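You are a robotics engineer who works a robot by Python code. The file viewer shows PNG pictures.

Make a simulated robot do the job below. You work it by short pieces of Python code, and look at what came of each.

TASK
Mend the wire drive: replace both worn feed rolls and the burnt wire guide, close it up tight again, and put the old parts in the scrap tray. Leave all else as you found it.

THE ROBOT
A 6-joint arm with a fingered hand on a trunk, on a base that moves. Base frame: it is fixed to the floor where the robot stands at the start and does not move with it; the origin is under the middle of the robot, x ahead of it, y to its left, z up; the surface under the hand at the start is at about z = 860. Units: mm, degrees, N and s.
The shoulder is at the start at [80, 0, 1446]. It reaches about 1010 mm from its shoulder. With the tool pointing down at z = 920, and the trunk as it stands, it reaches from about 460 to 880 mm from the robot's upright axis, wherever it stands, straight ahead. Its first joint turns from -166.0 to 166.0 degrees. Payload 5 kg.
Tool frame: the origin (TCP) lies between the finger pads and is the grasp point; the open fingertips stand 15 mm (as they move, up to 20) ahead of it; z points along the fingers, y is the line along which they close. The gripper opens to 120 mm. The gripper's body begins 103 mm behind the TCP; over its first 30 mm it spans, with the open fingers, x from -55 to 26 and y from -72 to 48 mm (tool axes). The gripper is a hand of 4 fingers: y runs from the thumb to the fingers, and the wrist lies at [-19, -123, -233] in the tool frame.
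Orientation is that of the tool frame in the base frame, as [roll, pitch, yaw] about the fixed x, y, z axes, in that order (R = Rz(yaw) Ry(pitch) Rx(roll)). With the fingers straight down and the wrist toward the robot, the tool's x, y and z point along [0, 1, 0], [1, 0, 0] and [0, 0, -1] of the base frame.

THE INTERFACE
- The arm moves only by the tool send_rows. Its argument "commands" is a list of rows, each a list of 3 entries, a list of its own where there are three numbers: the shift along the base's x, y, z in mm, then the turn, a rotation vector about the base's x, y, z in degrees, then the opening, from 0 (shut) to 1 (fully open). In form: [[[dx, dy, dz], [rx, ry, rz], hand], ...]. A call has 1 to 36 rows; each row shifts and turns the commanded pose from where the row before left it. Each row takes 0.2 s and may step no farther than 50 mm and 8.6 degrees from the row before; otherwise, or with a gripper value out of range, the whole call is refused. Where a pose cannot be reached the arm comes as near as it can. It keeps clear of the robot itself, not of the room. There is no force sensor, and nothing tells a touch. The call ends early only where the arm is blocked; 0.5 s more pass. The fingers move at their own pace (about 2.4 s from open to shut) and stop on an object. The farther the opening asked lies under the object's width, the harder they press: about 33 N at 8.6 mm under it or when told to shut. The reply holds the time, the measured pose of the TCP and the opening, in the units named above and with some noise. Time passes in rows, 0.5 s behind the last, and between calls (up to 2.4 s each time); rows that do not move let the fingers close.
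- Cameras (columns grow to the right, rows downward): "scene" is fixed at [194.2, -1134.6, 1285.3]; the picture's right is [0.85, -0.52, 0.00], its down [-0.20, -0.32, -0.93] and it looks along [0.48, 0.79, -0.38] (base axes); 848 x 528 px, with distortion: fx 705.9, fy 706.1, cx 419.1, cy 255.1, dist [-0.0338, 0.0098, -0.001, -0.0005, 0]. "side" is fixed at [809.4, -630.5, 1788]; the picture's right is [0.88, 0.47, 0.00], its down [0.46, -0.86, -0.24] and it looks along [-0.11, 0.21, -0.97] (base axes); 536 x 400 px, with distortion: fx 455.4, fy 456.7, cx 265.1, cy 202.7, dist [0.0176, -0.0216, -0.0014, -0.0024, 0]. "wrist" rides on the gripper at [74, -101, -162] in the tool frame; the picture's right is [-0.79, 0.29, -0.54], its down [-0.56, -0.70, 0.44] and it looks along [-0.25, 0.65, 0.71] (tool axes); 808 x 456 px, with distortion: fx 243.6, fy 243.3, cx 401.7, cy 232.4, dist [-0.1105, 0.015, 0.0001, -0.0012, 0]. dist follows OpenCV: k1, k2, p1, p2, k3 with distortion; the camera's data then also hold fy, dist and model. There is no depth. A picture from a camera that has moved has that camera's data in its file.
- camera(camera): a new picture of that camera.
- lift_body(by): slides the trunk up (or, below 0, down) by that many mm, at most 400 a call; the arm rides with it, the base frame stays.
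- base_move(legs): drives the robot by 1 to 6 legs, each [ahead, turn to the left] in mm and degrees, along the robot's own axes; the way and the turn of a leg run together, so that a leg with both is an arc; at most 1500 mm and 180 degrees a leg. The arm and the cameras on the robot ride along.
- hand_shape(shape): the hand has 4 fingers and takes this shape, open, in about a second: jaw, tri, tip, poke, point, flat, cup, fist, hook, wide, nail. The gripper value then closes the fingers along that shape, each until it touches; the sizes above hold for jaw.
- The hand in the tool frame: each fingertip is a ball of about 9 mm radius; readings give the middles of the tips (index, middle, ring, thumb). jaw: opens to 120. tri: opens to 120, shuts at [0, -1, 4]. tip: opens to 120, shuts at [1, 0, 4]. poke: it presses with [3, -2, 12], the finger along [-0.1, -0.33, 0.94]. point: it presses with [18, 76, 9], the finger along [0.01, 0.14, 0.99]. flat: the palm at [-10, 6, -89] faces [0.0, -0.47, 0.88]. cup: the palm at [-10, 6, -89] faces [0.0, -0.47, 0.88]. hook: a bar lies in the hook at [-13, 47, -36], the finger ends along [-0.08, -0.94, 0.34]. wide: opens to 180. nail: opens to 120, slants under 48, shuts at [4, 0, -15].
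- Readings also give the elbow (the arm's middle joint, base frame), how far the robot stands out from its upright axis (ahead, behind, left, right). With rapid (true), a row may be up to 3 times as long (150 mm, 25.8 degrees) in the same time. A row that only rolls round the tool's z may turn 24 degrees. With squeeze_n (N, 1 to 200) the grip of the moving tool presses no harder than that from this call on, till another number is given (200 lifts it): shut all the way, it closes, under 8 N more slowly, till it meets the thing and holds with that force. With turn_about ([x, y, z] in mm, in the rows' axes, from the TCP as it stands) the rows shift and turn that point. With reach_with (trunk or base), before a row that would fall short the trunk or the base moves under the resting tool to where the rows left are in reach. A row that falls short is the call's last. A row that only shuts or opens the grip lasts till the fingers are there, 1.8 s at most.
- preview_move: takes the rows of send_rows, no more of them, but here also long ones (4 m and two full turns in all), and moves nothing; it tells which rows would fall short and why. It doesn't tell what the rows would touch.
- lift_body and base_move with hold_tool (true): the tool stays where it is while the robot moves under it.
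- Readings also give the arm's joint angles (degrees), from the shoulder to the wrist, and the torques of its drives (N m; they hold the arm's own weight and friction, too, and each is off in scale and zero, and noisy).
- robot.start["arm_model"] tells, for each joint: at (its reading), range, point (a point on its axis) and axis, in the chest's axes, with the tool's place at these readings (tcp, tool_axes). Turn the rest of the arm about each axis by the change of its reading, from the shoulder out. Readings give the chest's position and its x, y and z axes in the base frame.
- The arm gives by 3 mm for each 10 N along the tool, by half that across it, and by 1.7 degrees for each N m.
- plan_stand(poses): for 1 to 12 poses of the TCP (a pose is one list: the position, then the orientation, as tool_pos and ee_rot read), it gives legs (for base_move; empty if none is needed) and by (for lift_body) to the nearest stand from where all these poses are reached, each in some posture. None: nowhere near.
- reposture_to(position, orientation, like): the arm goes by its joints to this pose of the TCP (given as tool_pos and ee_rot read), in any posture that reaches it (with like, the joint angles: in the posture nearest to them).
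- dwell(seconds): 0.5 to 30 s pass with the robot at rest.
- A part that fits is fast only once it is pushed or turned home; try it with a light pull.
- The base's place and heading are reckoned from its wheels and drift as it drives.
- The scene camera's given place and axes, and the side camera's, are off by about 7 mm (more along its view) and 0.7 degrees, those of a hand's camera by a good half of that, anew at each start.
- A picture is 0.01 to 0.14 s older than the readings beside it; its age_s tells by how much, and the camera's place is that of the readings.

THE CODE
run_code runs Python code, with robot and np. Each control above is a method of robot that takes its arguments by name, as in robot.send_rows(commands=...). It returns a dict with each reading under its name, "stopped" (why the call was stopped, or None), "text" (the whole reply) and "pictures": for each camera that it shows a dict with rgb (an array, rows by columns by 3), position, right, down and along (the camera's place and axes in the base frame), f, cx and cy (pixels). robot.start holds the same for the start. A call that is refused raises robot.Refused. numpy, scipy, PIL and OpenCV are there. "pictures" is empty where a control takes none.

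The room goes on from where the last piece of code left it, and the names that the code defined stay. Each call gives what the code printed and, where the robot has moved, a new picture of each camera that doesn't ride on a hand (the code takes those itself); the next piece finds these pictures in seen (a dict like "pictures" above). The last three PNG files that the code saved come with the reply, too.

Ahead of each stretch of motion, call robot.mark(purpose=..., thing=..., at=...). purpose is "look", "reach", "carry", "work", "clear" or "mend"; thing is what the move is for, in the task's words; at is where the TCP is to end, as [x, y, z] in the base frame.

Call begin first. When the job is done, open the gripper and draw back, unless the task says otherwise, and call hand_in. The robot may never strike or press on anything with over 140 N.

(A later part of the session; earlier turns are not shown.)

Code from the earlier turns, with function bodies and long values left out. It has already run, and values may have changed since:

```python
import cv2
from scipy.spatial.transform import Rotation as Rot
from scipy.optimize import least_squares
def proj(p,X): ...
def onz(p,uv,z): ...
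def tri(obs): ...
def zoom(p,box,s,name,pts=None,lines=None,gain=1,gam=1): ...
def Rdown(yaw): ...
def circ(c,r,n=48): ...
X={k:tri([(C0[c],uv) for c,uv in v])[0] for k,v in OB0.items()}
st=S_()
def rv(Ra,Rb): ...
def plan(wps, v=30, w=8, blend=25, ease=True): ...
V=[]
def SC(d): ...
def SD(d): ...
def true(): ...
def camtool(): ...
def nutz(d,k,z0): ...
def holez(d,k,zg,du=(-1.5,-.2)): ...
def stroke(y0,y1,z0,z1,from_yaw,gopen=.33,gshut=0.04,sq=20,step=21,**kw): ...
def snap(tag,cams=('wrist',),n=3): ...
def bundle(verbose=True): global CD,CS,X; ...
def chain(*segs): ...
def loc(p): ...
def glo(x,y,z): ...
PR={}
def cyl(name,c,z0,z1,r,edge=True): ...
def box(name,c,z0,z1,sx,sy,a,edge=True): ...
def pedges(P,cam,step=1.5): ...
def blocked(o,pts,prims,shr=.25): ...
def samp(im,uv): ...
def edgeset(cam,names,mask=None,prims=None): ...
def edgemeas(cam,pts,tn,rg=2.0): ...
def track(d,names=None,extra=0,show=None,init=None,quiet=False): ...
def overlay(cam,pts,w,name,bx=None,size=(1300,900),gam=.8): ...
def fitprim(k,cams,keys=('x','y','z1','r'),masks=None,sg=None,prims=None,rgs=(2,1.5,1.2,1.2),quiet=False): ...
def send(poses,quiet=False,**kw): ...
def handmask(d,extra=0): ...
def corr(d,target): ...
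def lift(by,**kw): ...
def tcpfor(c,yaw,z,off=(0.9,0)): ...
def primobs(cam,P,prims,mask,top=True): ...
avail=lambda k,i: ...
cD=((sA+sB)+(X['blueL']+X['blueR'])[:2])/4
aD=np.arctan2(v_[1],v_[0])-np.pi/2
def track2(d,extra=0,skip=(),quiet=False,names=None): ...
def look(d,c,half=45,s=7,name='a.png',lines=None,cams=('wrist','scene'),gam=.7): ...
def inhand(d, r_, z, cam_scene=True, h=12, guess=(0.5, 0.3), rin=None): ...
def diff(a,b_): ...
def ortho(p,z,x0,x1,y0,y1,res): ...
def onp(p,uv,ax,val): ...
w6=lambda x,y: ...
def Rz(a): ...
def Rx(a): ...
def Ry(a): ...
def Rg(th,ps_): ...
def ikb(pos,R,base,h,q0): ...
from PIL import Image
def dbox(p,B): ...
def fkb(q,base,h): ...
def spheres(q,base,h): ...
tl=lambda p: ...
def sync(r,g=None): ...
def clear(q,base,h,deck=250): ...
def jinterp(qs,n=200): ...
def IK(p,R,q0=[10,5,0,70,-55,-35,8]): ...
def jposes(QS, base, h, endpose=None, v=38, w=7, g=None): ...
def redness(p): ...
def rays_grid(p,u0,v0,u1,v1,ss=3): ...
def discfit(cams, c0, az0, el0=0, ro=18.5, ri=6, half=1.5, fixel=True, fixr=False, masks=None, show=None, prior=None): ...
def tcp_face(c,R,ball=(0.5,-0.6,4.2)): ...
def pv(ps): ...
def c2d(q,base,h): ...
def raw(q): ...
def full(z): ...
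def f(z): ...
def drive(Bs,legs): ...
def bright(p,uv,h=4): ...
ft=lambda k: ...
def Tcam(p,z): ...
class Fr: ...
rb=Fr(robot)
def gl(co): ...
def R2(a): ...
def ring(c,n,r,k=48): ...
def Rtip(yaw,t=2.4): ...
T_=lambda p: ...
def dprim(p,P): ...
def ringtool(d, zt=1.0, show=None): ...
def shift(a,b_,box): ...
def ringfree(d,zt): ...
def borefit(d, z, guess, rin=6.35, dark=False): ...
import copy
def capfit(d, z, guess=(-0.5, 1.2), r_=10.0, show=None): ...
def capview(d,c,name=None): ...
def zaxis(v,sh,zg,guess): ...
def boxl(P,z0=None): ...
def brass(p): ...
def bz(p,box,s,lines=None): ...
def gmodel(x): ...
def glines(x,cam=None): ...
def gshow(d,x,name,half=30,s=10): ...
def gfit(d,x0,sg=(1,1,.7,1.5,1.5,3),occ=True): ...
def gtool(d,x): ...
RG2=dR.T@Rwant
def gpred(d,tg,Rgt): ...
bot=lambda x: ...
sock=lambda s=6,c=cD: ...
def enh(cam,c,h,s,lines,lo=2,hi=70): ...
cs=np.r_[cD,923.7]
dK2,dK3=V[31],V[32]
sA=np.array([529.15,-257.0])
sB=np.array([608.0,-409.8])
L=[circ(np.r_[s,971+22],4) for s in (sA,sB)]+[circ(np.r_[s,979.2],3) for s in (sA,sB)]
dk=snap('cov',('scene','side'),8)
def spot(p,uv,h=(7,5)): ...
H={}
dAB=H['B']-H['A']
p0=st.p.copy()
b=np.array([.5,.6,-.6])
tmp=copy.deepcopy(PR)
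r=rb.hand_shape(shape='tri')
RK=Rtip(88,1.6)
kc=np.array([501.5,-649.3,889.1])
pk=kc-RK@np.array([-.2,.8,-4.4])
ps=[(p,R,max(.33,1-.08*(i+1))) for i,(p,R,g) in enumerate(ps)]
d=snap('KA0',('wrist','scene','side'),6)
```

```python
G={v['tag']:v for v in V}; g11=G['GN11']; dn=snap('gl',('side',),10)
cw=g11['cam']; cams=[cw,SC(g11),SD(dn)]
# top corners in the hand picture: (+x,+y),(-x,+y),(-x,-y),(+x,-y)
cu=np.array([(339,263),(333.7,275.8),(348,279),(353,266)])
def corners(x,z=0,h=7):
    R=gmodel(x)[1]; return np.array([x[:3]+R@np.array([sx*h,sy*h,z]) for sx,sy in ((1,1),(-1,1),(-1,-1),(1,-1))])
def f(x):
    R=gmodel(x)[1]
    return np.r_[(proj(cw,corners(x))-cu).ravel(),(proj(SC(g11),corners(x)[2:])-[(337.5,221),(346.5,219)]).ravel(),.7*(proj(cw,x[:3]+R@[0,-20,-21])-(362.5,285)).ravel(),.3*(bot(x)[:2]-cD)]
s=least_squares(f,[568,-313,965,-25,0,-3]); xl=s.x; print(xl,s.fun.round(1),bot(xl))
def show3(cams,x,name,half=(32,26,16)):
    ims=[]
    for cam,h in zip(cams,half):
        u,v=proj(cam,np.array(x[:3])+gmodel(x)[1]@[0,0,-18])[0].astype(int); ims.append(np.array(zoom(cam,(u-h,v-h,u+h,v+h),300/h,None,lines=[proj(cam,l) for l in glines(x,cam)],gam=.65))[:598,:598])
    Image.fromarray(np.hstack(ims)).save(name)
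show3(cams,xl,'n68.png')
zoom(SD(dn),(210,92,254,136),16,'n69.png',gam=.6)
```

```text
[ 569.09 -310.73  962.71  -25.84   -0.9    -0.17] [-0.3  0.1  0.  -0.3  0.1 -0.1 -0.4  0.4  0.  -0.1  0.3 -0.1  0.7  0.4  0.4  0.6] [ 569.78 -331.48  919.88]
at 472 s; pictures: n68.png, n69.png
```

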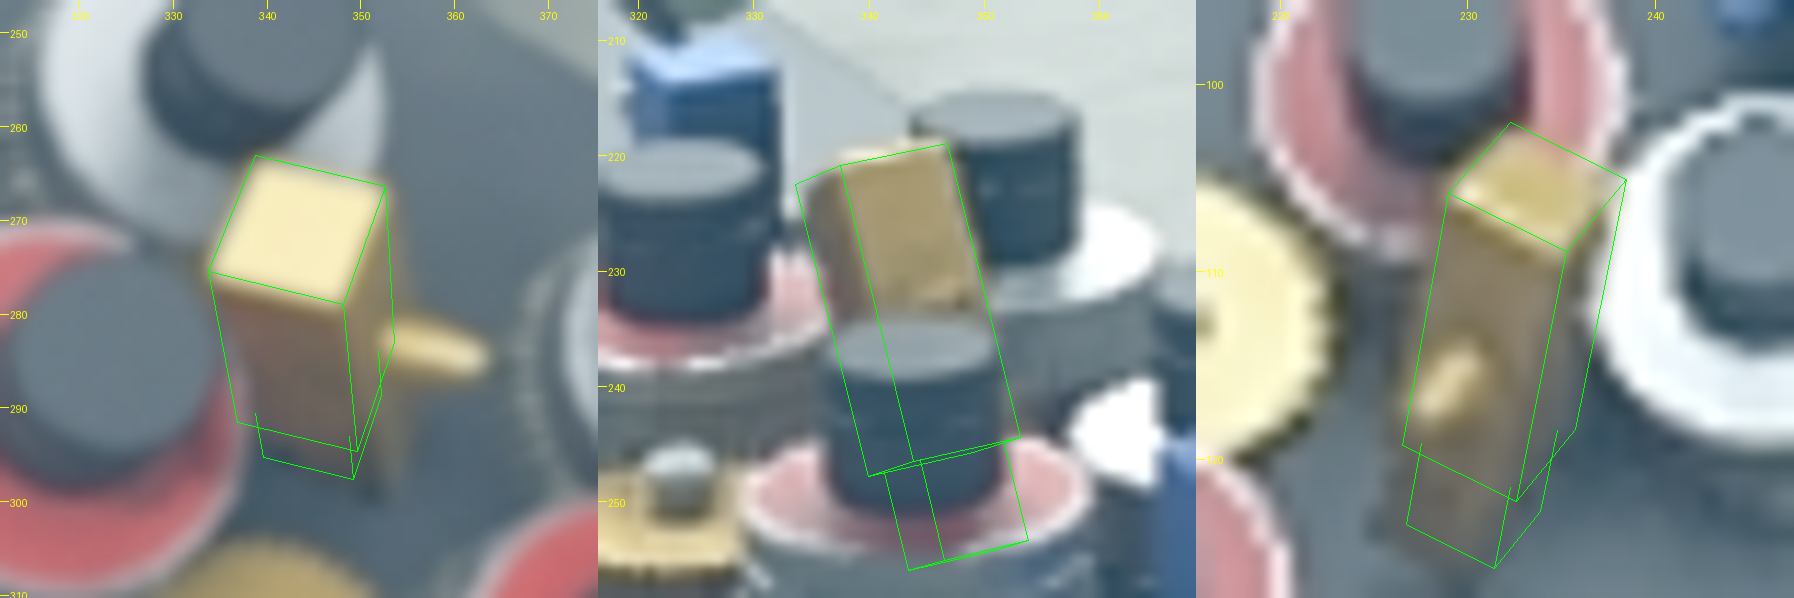

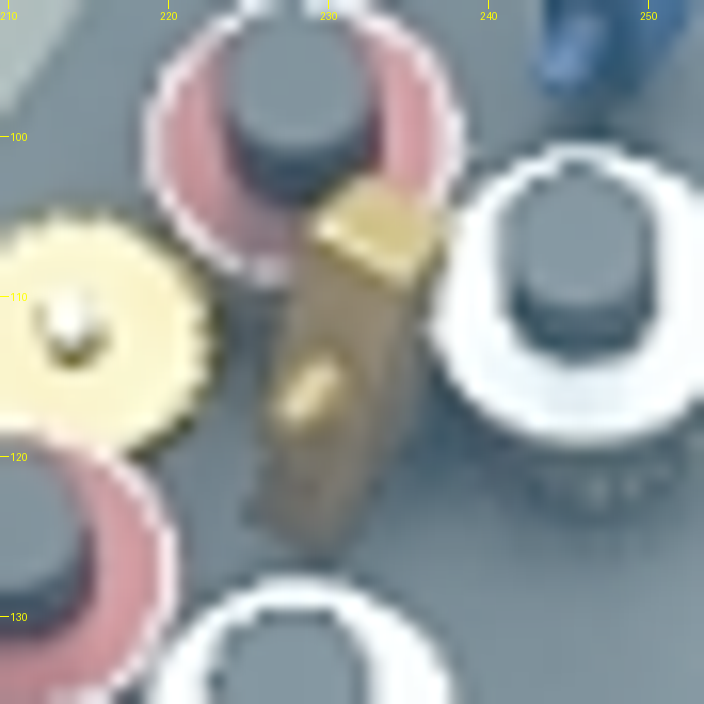

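```python
PR.pop('guide'); b=np.array([.3,.5,-.6])
RN=Rdown(177.4)@Rx(12); gq=.235
fi=np.array([0.8,23.2,5.0]); ft_=np.array([0,-24,3.0]); print(RN@fi,RN@ft_)
iS=np.array([570.2,-291.3,958.5]); pS=iS-RN@fi; pE=np.array([568.9,-317.4,960])-RN@fi
rb.mark('mend','new wire guide',pS)
ps1=plan([(st.p+[0,0,45],None,None),((520,-590,990),Rtip(108,0),.5)],v=32,blend=15)
sv=(st.p,st.R,st.g); st.p,st.R,st.g=ps1[-1][0],ps1[-1][1],1.
ps2=plan([((552,-450,1022),Rdown(145)@Rx(6),None),(pS+[-2,-14,50]-b,RN,None),(pS+[0,0,24]-b,RN,None)],v=24,w=7,blend=15); ps2=[(p,R,max(gq,1-.085*(i+1))) for i,(p,R,g) in enumerate(ps2)]
st.p,st.R,st.g=sv; t=pv(ps1+ps2+[(pS,RN,gq),(pE,RN,gq)]); print(len(ps2),t[:200])
if t.startswith('every'):
    send(ps1,quiet=True); r=rb.hand_shape(shape='tip'); st.last=r; st.g=1.
    send(ps2)
    d=snap('GF0',('wrist','scene','side'),8); track2(d); print(st.last['fingertips'],st.last['joint angles'])
    show3([d['cam'],SC(d),SD(d)],xl,'n70.png')
```

```text
[ 0.18 21.67 -9.71] [ -1.09 -24.07   2.06]
14 every row is in reach
fingertips at the last pose, as now bent (base frame): [[563.0, -299.0, 959.0], [586.0, -299.0, 958.0], [606.0, -322.0, 1034.0], [572.0, -356.0, 972.0]]
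t 478.3 pos [568.92, -314.14, 991.9] err [-0.8  -0.67 -0.91] rot [-168.0, -0.3, 177.12] rerr [ 0.01  0.3  -0.28] w 29.5 chest 1521.9
GF0 true [ 569.72 -312.74  991.57] true-cmd [-0.    0.72 -1.25] tilt [-0.01  0.25 -0.2 ] n 18 rms 0.22 sd [0.11 0.08 0.22]
[[1.4, 22.8, 4.2], [-10.7, -3.8, -55.1], [-33.1, -7.9, -64.9], [-0.3, -24.2, 3.8]] [-34.5, 29.1, 0.0, 77.6, 26.2, -108.5, -89.4]
at 478 s; pictures: scene, side, n70.png
```

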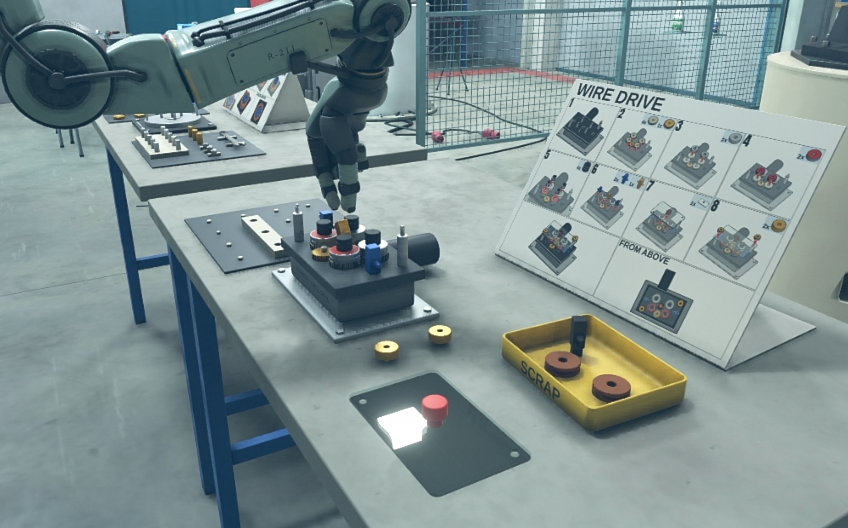

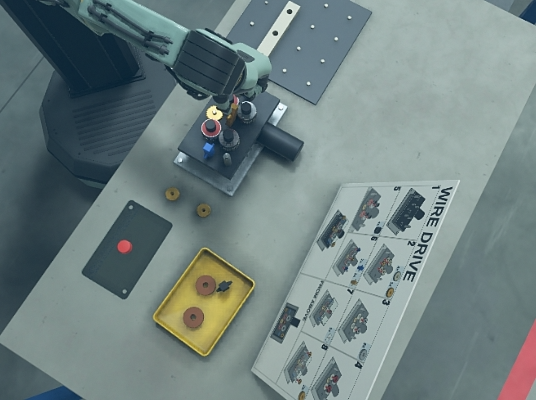

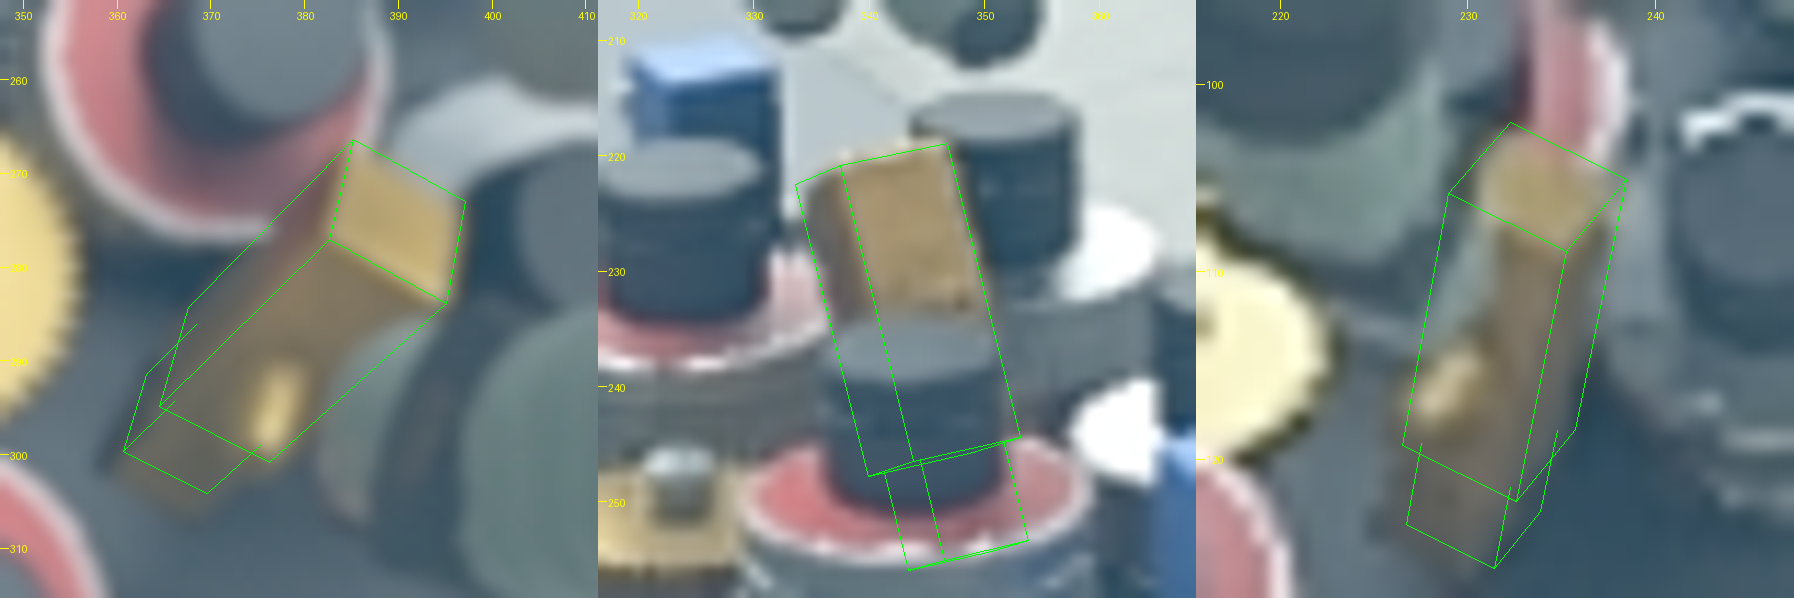

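```python
c2=d['cam']
def f(x):
    R=gmodel(x)[1]
    return np.r_[(proj(cw,corners(x))-cu).ravel(),(proj(SC(g11),corners(x)[2:])-[(337.5,221),(346.5,219)]).ravel(),
      (proj(c2,corners(x))-[(397,273),(385.2,266.5),(382.6,277),(395,283.8)]).ravel(),1.5*(proj(c2,corners(x,-47.6,5.5)[2:])-[(359.6,302.2),(368.8,306.6)]).ravel(),.7*(proj(cw,corners(x,-47.6,5.5)[2:3])-[(353,300)]).ravel()]
s=least_squares(f,xl); xl=s.x; print(xl,s.fun.round(1),'\n',corners(xl,-47.6,5.5),'\n',corners(xl))
Image.fromarray(np.hstack([enh(c2,cs,16,18,[sock(6.3)],hi=80),enh(c2,cs,16,18,[],hi=80),enh(cw,cs,16,18,[sock(6.3)],hi=70)])).save('n71.png')
```

```text
[ 569.09 -310.85  962.58  -30.28   -0.75   -0.84] [-0.1  0.5  0.1 -0.1  0.  -0.2 -0.3  0.3 -0.1 -0.4  0.2 -0.3 -0.3  0.6 -0.3  0.2  0.2 -0.3  0.2 -0.1  0.  -0.2 -0.2  0.2 -0.5 -1. ] 
 [[ 574.93 -330.15  918.76]
 [ 563.93 -330.06  918.64]
 [ 563.79 -339.56  924.19]
 [ 574.79 -339.65  924.31]] 
 [[ 576.18 -304.86  959.13]
 [ 562.18 -304.75  958.97]
 [ 562.   -316.83  966.03]
 [ 576.   -316.95  966.18]]
at 478 s; pictures: n71.png
```

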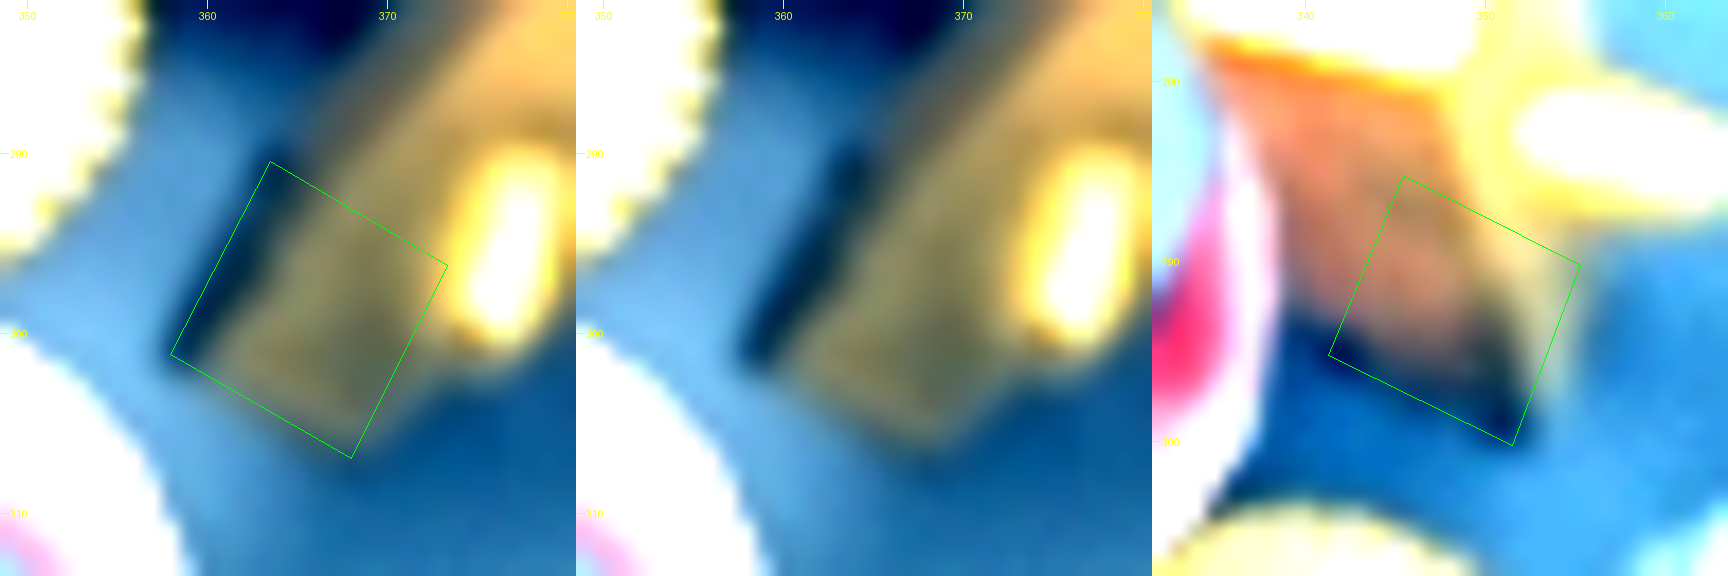

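```python
b=d['true']-st.p; b[2]=-.9; fi=np.array([1.0,23.0,4.8])
I_=lambda p:np.array(p,float)-RN@fi-b
rb.mark('mend','new wire guide',I_((569,-317,960))+b)
ps=chain(([(I_((570.2,-291.8,958.5)),RN,None)],dict(v=9)),
         ([(I_((570.0,-300,958.8)),RN,None),(I_((569.2,-310,960)),RN,None),(I_((568.9,-316.8,960.8)),RN,None)],dict(v=3.6,blend=2,ease=False)))
send(ps)
d=snap('GF1',('wrist','scene','side'),8); track2(d); print(st.last['fingertips'])
show3([d['cam'],SC(d),SD(d)],np.r_[cD,960,0,0,-2.6],'n72.png')
```

```text
t 480.9 pos [566.85, -338.91, 970.1] err [-2.08  0.14 -1.08] rot [-168.1, -0.2, 177.02] rerr [ 0.11  0.19 -0.38] w 30.2 chest 1521.9
GF1 true [ 569.21 -337.7   969.18] true-cmd [ 0.29  1.35 -2.  ] tilt [ 0.14  0.16 -0.29] n 17 rms 0.24 sd [0.11 0.09 0.23]
[[0.8, 23.5, 5.2], [-10.7, -3.8, -55.1], [-33.1, -7.9, -64.9], [-0.3, -24.2, 3.8]]
at 481 s; pictures: scene, side, n72.png
```

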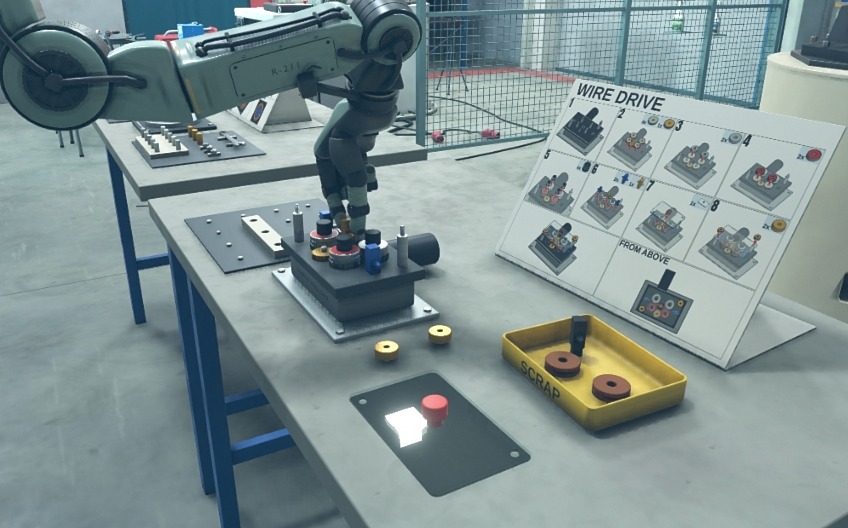

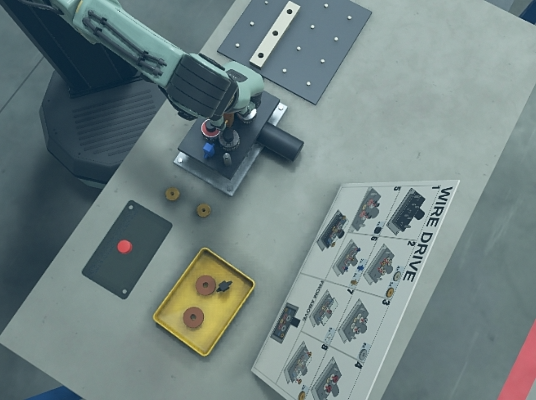

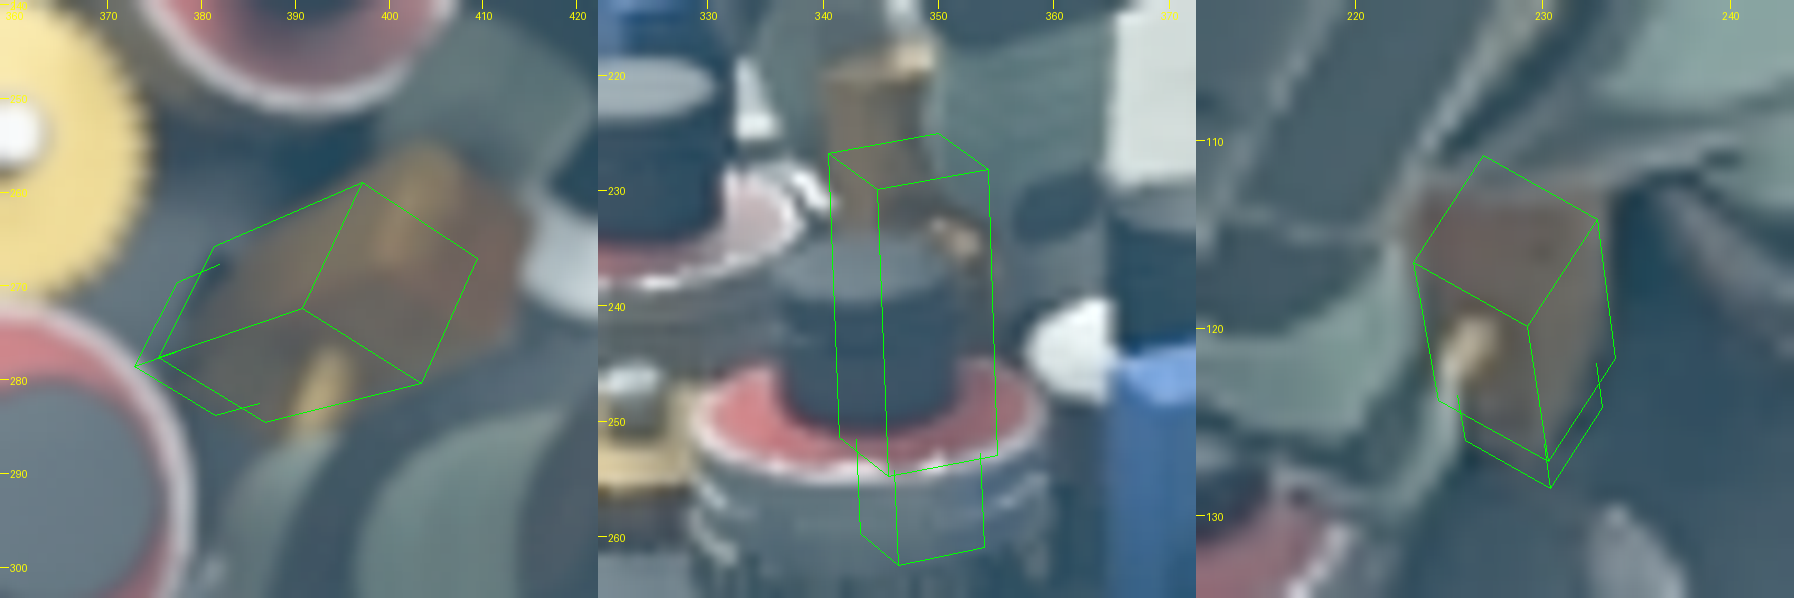

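```python
c3=d['cam']; d=snap('GF2',('wrist','scene','side'),12); track2(d); c3=d['cam']
Image.fromarray(np.hstack([enh(c3,np.r_[cD,950],26,13,[],lo=1,hi=75),enh(SC(d),np.r_[cD,962],26,13,[],lo=1,hi=70)])).save('n73.png')
Image.fromarray(np.hstack([bz(c3,(368,243,424,295),12,[sock(6.3)]),bz(SC(d),(325,205,377,257),12)])).save('n74.png')
```

```text
GF2 true [ 569.23 -337.67  969.12] true-cmd [ 0.31  1.37 -2.06] tilt [ 0.14  0.16 -0.3 ] n 17 rms 0.23 sd [0.11 0.09 0.23]
at 481 s; pictures: n73.png, n74.png
```

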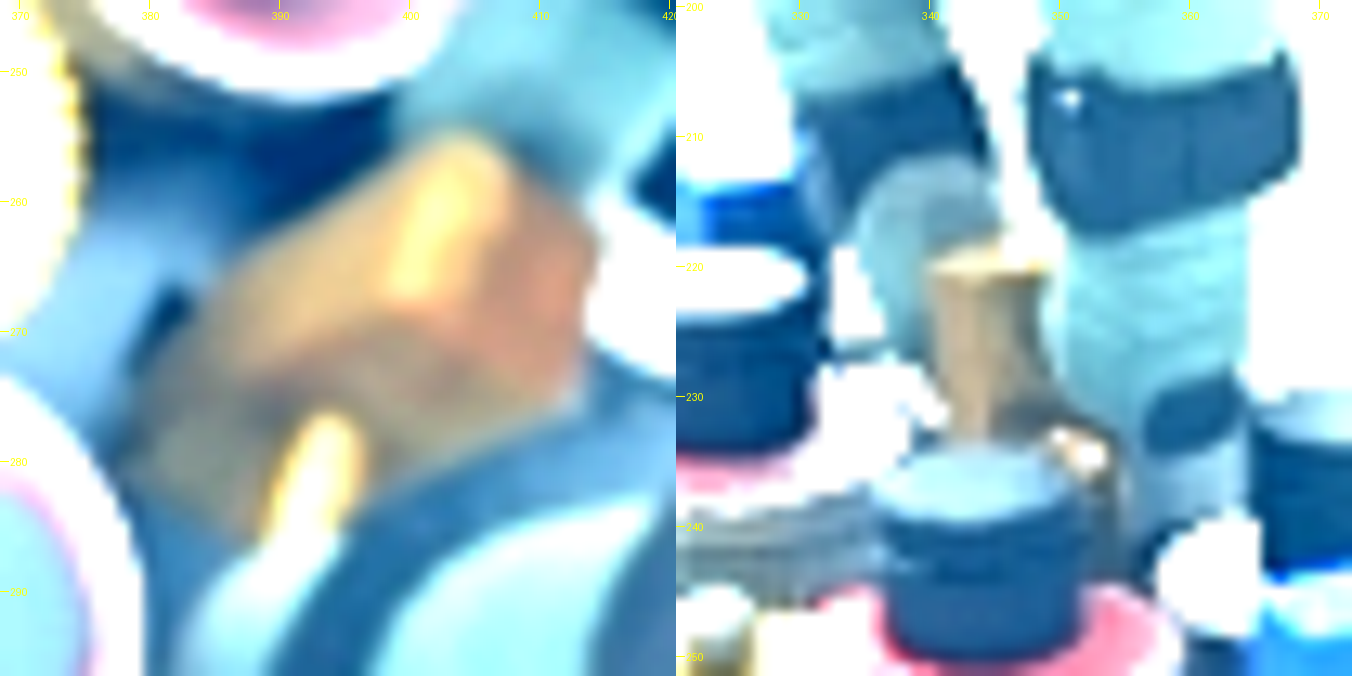

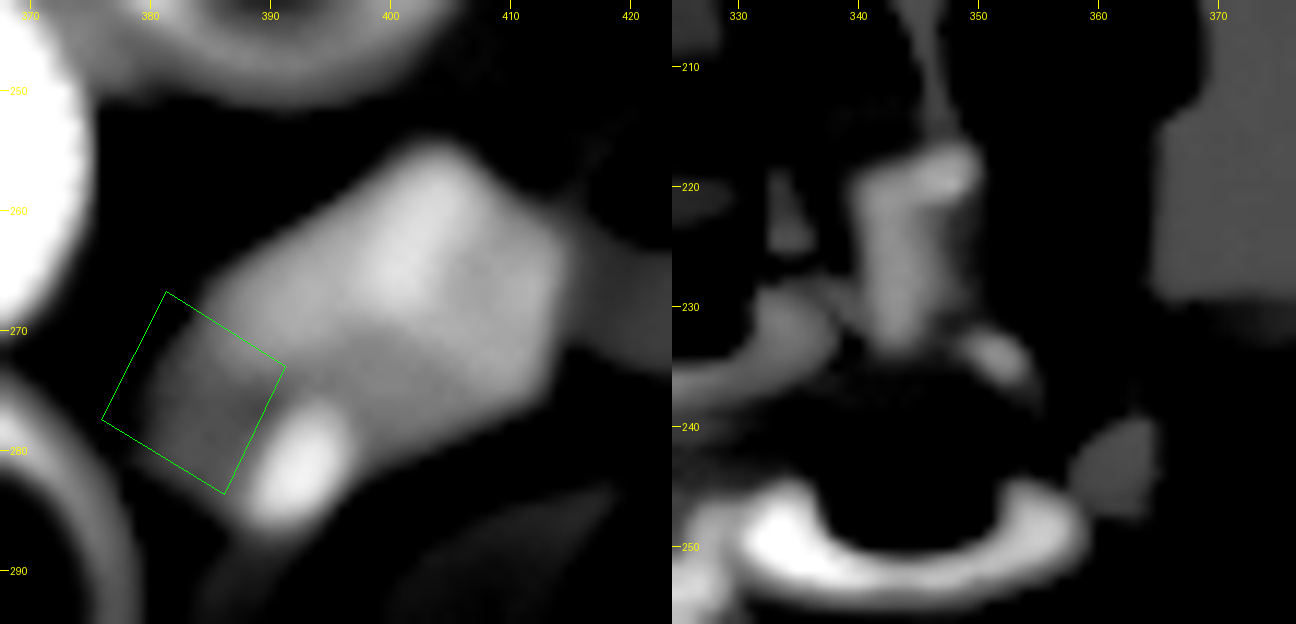

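```python
def f(x):
    R=gmodel(x)[1]; bf=corners(x,-47.6,5.5); n=R[:,2]
    return np.r_[(proj(c3,corners(x))-[(415.3,262.3),(403.8,253.8),(397.8,268),(412.6,276.2)]).ravel()*.8,(proj(c3,bf[2:])-[(377.8,280.8),(387.3,287)]).ravel()*.8,
       (proj(SC(d),corners(x)[1:3])-[(339.6,220),(343.8,221)]).ravel()*.8,2*(np.array([568.5,-339.8,923.7])-bf[2])@n]
s=least_squares(f,[569,-331,970,-8,0,-2]); xl=s.x; print(xl,s.fun.round(1),'\n',corners(xl,-47.6,5.5),'\n',corners(xl))
print('index',d['true']+d['trueR']@fi,'thumb',d['true']+d['trueR']@ft_)
show3([c3,SC(d),SD(d)],xl,'n75.png')
```

```text
[ 568.86 -330.52  970.55   -7.43   -2.64   -1.41] [ 0.8 -0.  -0.4  0.5  0.3 -0.1 -0.6 -0.4  0.   0.5 -0.2 -0.4 -0.1 -0.3  0.   0.3  0. ] 
 [[ 576.53 -331.37  922.94]
 [ 565.54 -331.16  922.44]
 [ 565.27 -342.07  923.86]
 [ 576.26 -342.27  924.36]] 
 [[ 576.02 -323.71  969.96]
 [ 562.04 -323.45  969.32]
 [ 561.69 -337.33  971.13]
 [ 575.68 -337.59  971.77]]
index [ 569.3  -316.13  959.69] thumb [ 568.02 -361.75  971.12]
at 481 s; pictures: n75.png
```

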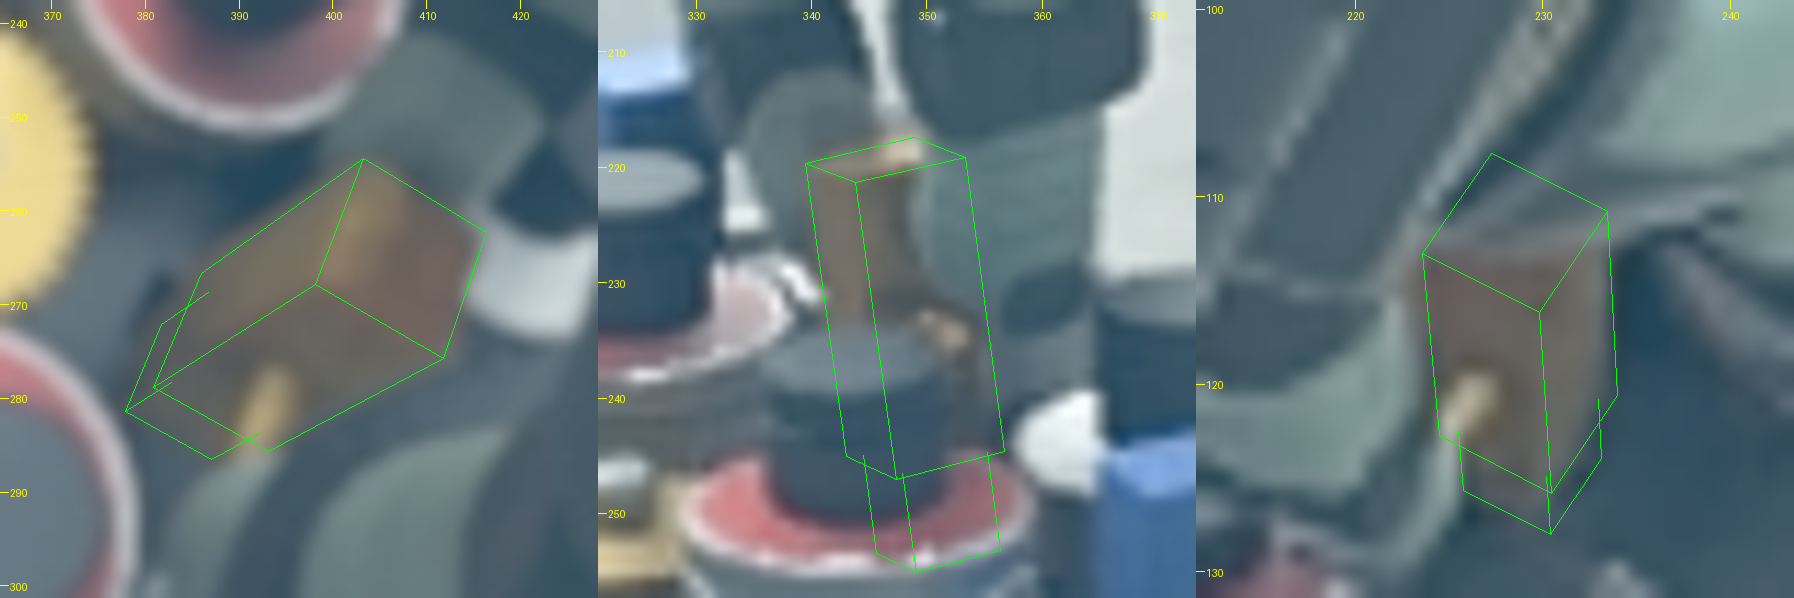

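```python
b=d['true']-st.p; b[2]=-1.3
RM=Rtip(177.8,2.0); pM=np.array([569.3,-336.6,965.6])-RM@np.array([.7,-.6,4.1])
p0=st.p.copy(); R0=st.R; iw=d['true']+d['trueR']@fi
ps=[]
for t in (.25,.55,.85,1):
    R=Rot.from_rotvec(np.radians(rv(R0,RM))*t).as_matrix()@R0; ps.append((p0+(pM-b-p0)*t,R,.235-.05*min(1,t*1.6)))
    print(ps[-1][0]+b+R@np.array([1,23-3*t,4.8]),ps[-1][0]+b+R@np.array([0,-24+3*t,3]))
rb.mark('mend','new wire guide',pM)
send(ps+[(ps[-1][0],RM,0.)],squeeze_n=7)
d=snap('GF3',('wrist','scene','side'),10); track2(d,extra=20); print(st.last['fingertips'])
Image.fromarray(np.hstack([enh(d['cam'],np.r_[cD,950],26,13,[sock(6.3)],lo=1,hi=75),enh(SC(d),np.r_[cD,962],26,13,[],lo=1,hi=70)])).save('n76.png')
```

```text
[ 569.36 -315.98  961.8 ] [ 568.41 -360.71  970.31]
[ 569.53 -315.89  963.4 ] [ 568.73 -359.34  968.47]
[ 569.71 -315.93  964.91] [ 569.05 -357.83  966.78]
[ 569.79 -315.99  965.62] [ 569.22 -357.04  965.99]
t 483.5 pos [569.95, -338.56, 970.8] err [ 0.24 -1.02 -0.22] rot [178.1, 0.1, 177.62] rerr [-0.1  -0.1  -0.18] w 11.1 chest 1521.9
GF3 true [ 570.35 -337.04  969.94] true-cmd [ 0.64  0.51 -1.08] tilt [-0.07 -0.06 -0.11] n 13 rms 0.26 sd [0.12 0.14 0.25]
[[1.8, 14.8, 3.8], [-11.7, -2.9, -61.7], [-32.9, -7.3, -70.9], [-0.1, -14.5, 3.9]]
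at 483 s; pictures: scene, side, n76.png
```

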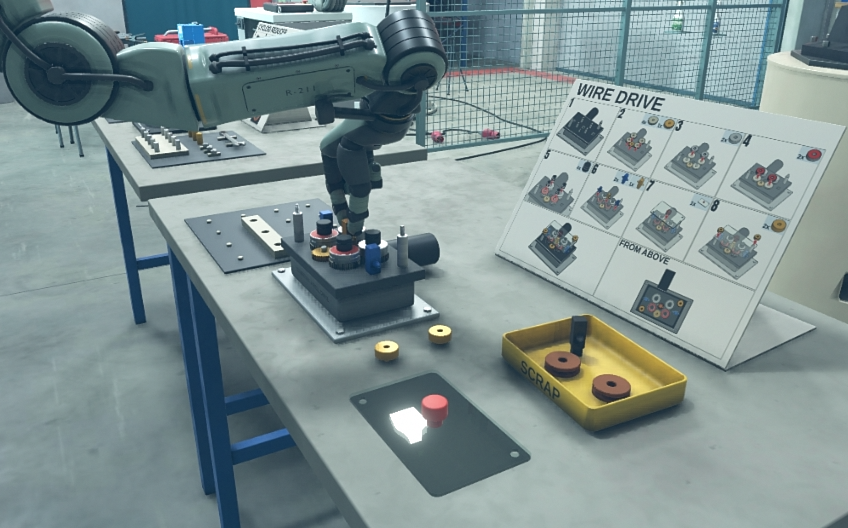

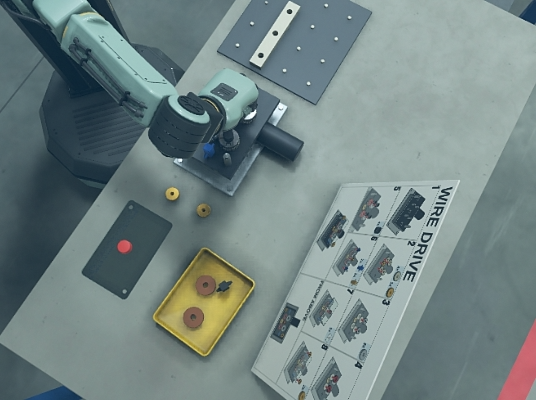

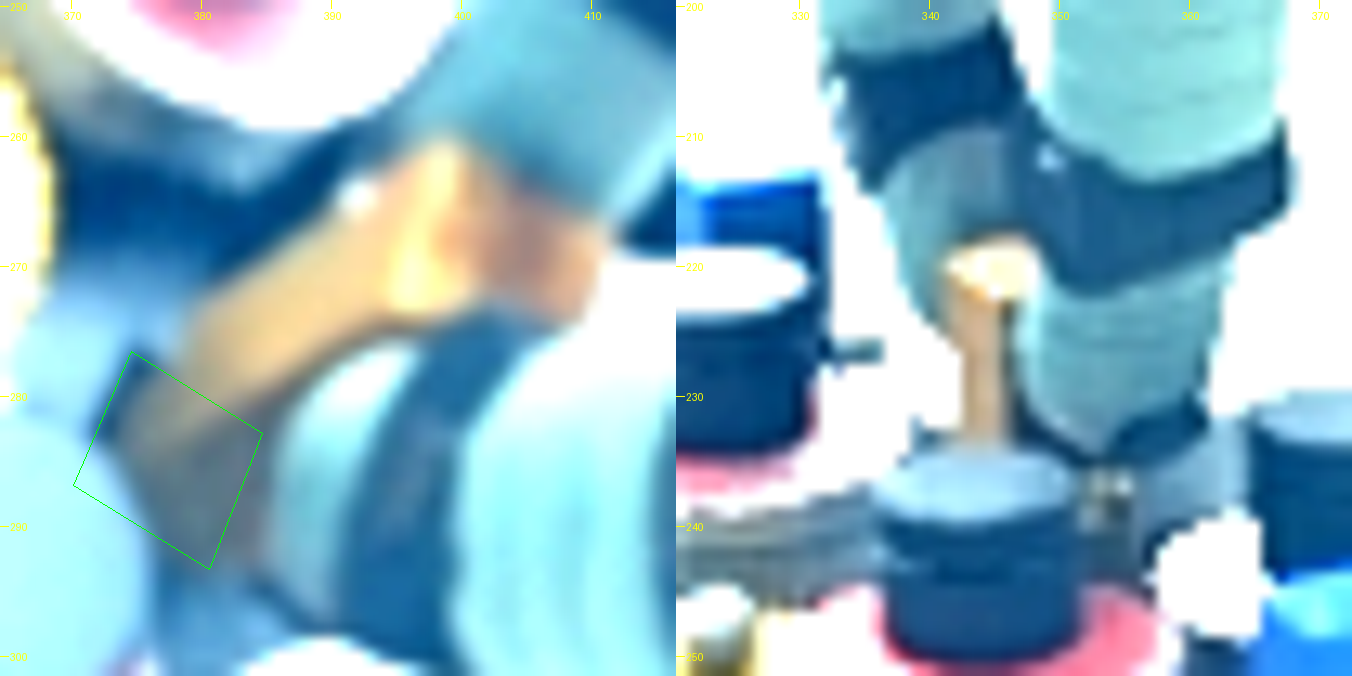

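```python
def gfit2(d,x0,sg=(1.5,1.5,.4,3,3,3)):
    x=np.array(x0,float); cam=d['cam']; cb_=dict(cam,rgb=np.repeat(np.clip((brass(cam)+.2)*400,0,255)[:,:,None],3,2).astype(np.uint8))
    m=np.zeros((456,808),np.uint8); cv2.fillPoly(m,[np.array([(383,296),(384,283),(391,275),(400,272),(410,273),(430,268),(470,270),(470,340),(383,340)],np.int32)],1); cv2.circle(m,(392,264),3,1,-1)
    for rg in (1.8,1.3,1.0):
        M=[]; E,R=gmodel(x)
        for j,(a,b_,n1,n2,k) in enumerate(E):
            v1,v2=n1@(cam['position']-a)>0,n2@(cam['position']-a)>0
            if v1==v2: continue
            ts=np.linspace(.12,.88,max(3,int(np.linalg.norm(b_-a)/1.2))); P_=a+ts[:,None]*(b_-a); u=proj(cam,P_).round().astype(int); ok=m[u[:,1],u[:,0]]==0
            if j>=12 and k=='v': ok&=ts<.5
            for i_,p_ in enumerate(P_):
                dd=cam['position']-p_; dd/=np.linalg.norm(dd)
                if ok[i_] and any(dprim(p_+dd*s_,PR[q])<1.5 for q in ('capR','rollR','capL','rollL') for s_ in np.arange(3,70,3)): ok[i_]=False
            if ok.sum()>=2: M.append((j,ts[ok])+edgemeas(cb_,P_[ok],np.tile((b_-a)/np.linalg.norm(b_-a),(ok.sum(),1)),rg))
        def f_(z):
            E,R=gmodel(z); r=[(z-x0)/sg]
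            for j,ts,q,n,w in M:
                a,b_=E[j][:2]; e=((proj(cam,a+ts[:,None]*(b_-a))-q)*n).sum(1); r.append(np.sign(e)*np.sqrt(np.log1p((e/.4)**2))*.4*w/.5)
            return np.concatenate(r)
        s=least_squares(f_,x); x=s.x
    return x,np.sqrt(np.diag(np.linalg.inv(s.jac.T@s.jac)))
xl,sd=gfit2(d,[568.8,-336.7,971.3,0,-1,-2]); print(xl,sd,bot(xl))
show3([d['cam'],SC(d),SD(d)],xl,'n77.png',half=(26,22,16))
Image.fromarray(np.hstack([bz(d['cam'],(364,250,420,302),12,glines(xl,d['cam'])),bz(d['cam'],(364,250,420,302),12,[sock(6.3)])])).save('n78.png')
```

```text
[ 567.72 -336.01  971.36    1.12   -1.61   -1.5 ] [0.32 0.36 0.39 0.57 0.42 1.94] [ 569.08 -335.12  923.79]
at 483 s; pictures: n77.png, n78.png
```

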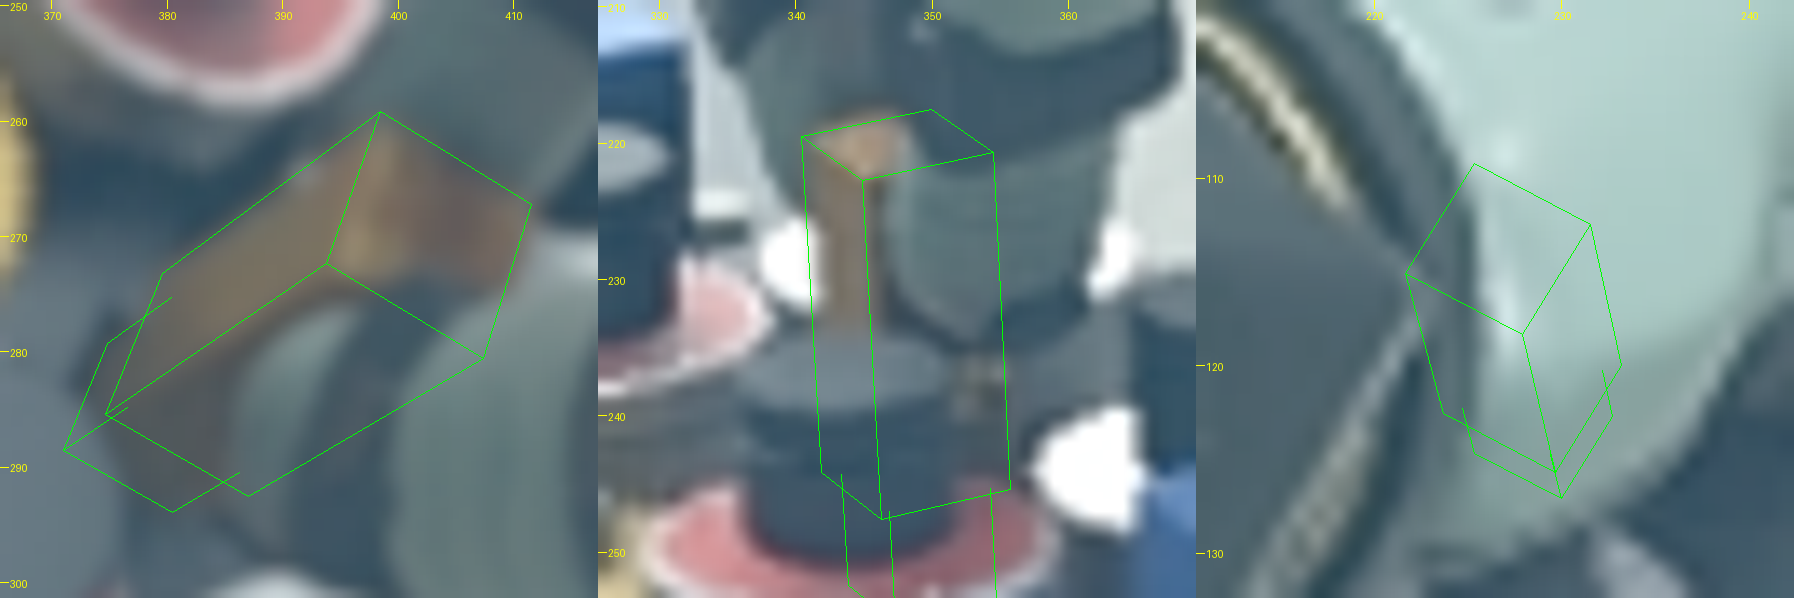

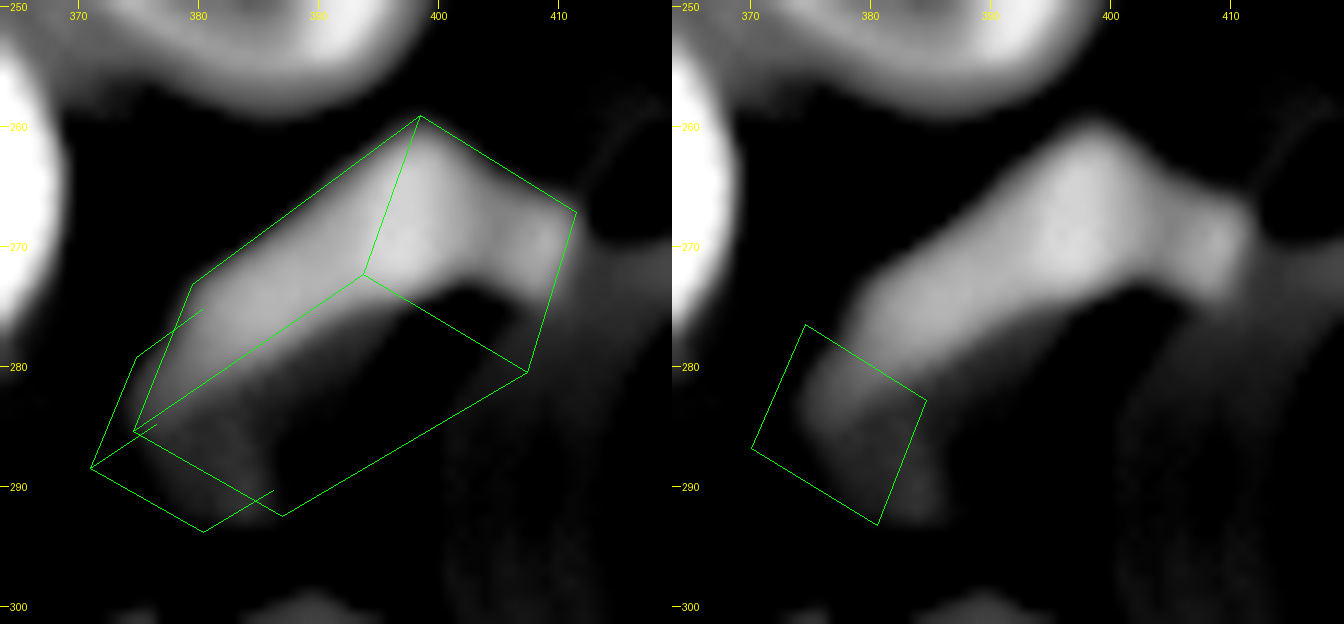

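```python
dF=d; tg,Rgt=gtool(d,xl); p0=st.p.copy(); sh=np.array([-1.1,3.1,0])
send([(p0+[0,0,1.8],RM,0.),(p0+sh*.7+[0,0,2],RM,0.),(p0+sh+[0,0,1.2],RM,0.),(p0+sh+[0,0,0],RM,0.),(p0+sh+[0,0,-1.3],RM,0.),(p0+sh+[0,0,-2.6],RM,0.),(p0+sh+[0,0,-4],RM,0.)],squeeze_n=8)
d=snap('GF4',('wrist','scene','side'),8); track2(d,extra=20); x0=gpred(d,tg,Rgt); x1,sd=gfit2(d,x0,sg=(1.5,1.5,1.5,3,3,3)); print(x0,bot(x0),x1,bot(x1),shift(dF,d,(392,259,412,273)))
show3([d['cam'],SC(d),SD(d)],x0,'n79.png',half=(26,22,16))
```

```text
t 485.4 pos [568.63, -334.44, 970.3] err [0.02 0.   3.28] rot [178.1, 0.2, 177.62] rerr [-0.11 -0.2  -0.18] w 10.9 chest 1522.0
GF4 true [ 570.27 -333.63  968.83] true-cmd [1.66 0.81 1.81] tilt [-0.1  -0.17 -0.13] n 13 rms 0.25 sd [0.13 0.13 0.25]
[ 567.63 -332.6   970.25    1.09   -1.72   -1.53] [ 569.08 -331.73  922.68] [ 567.45 -332.63  970.12    3.2    -0.32   -1.96] [ 567.81 -329.99  922.59] [-0.12 -0.16]
at 485 s; pictures: scene, side, n79.png
```

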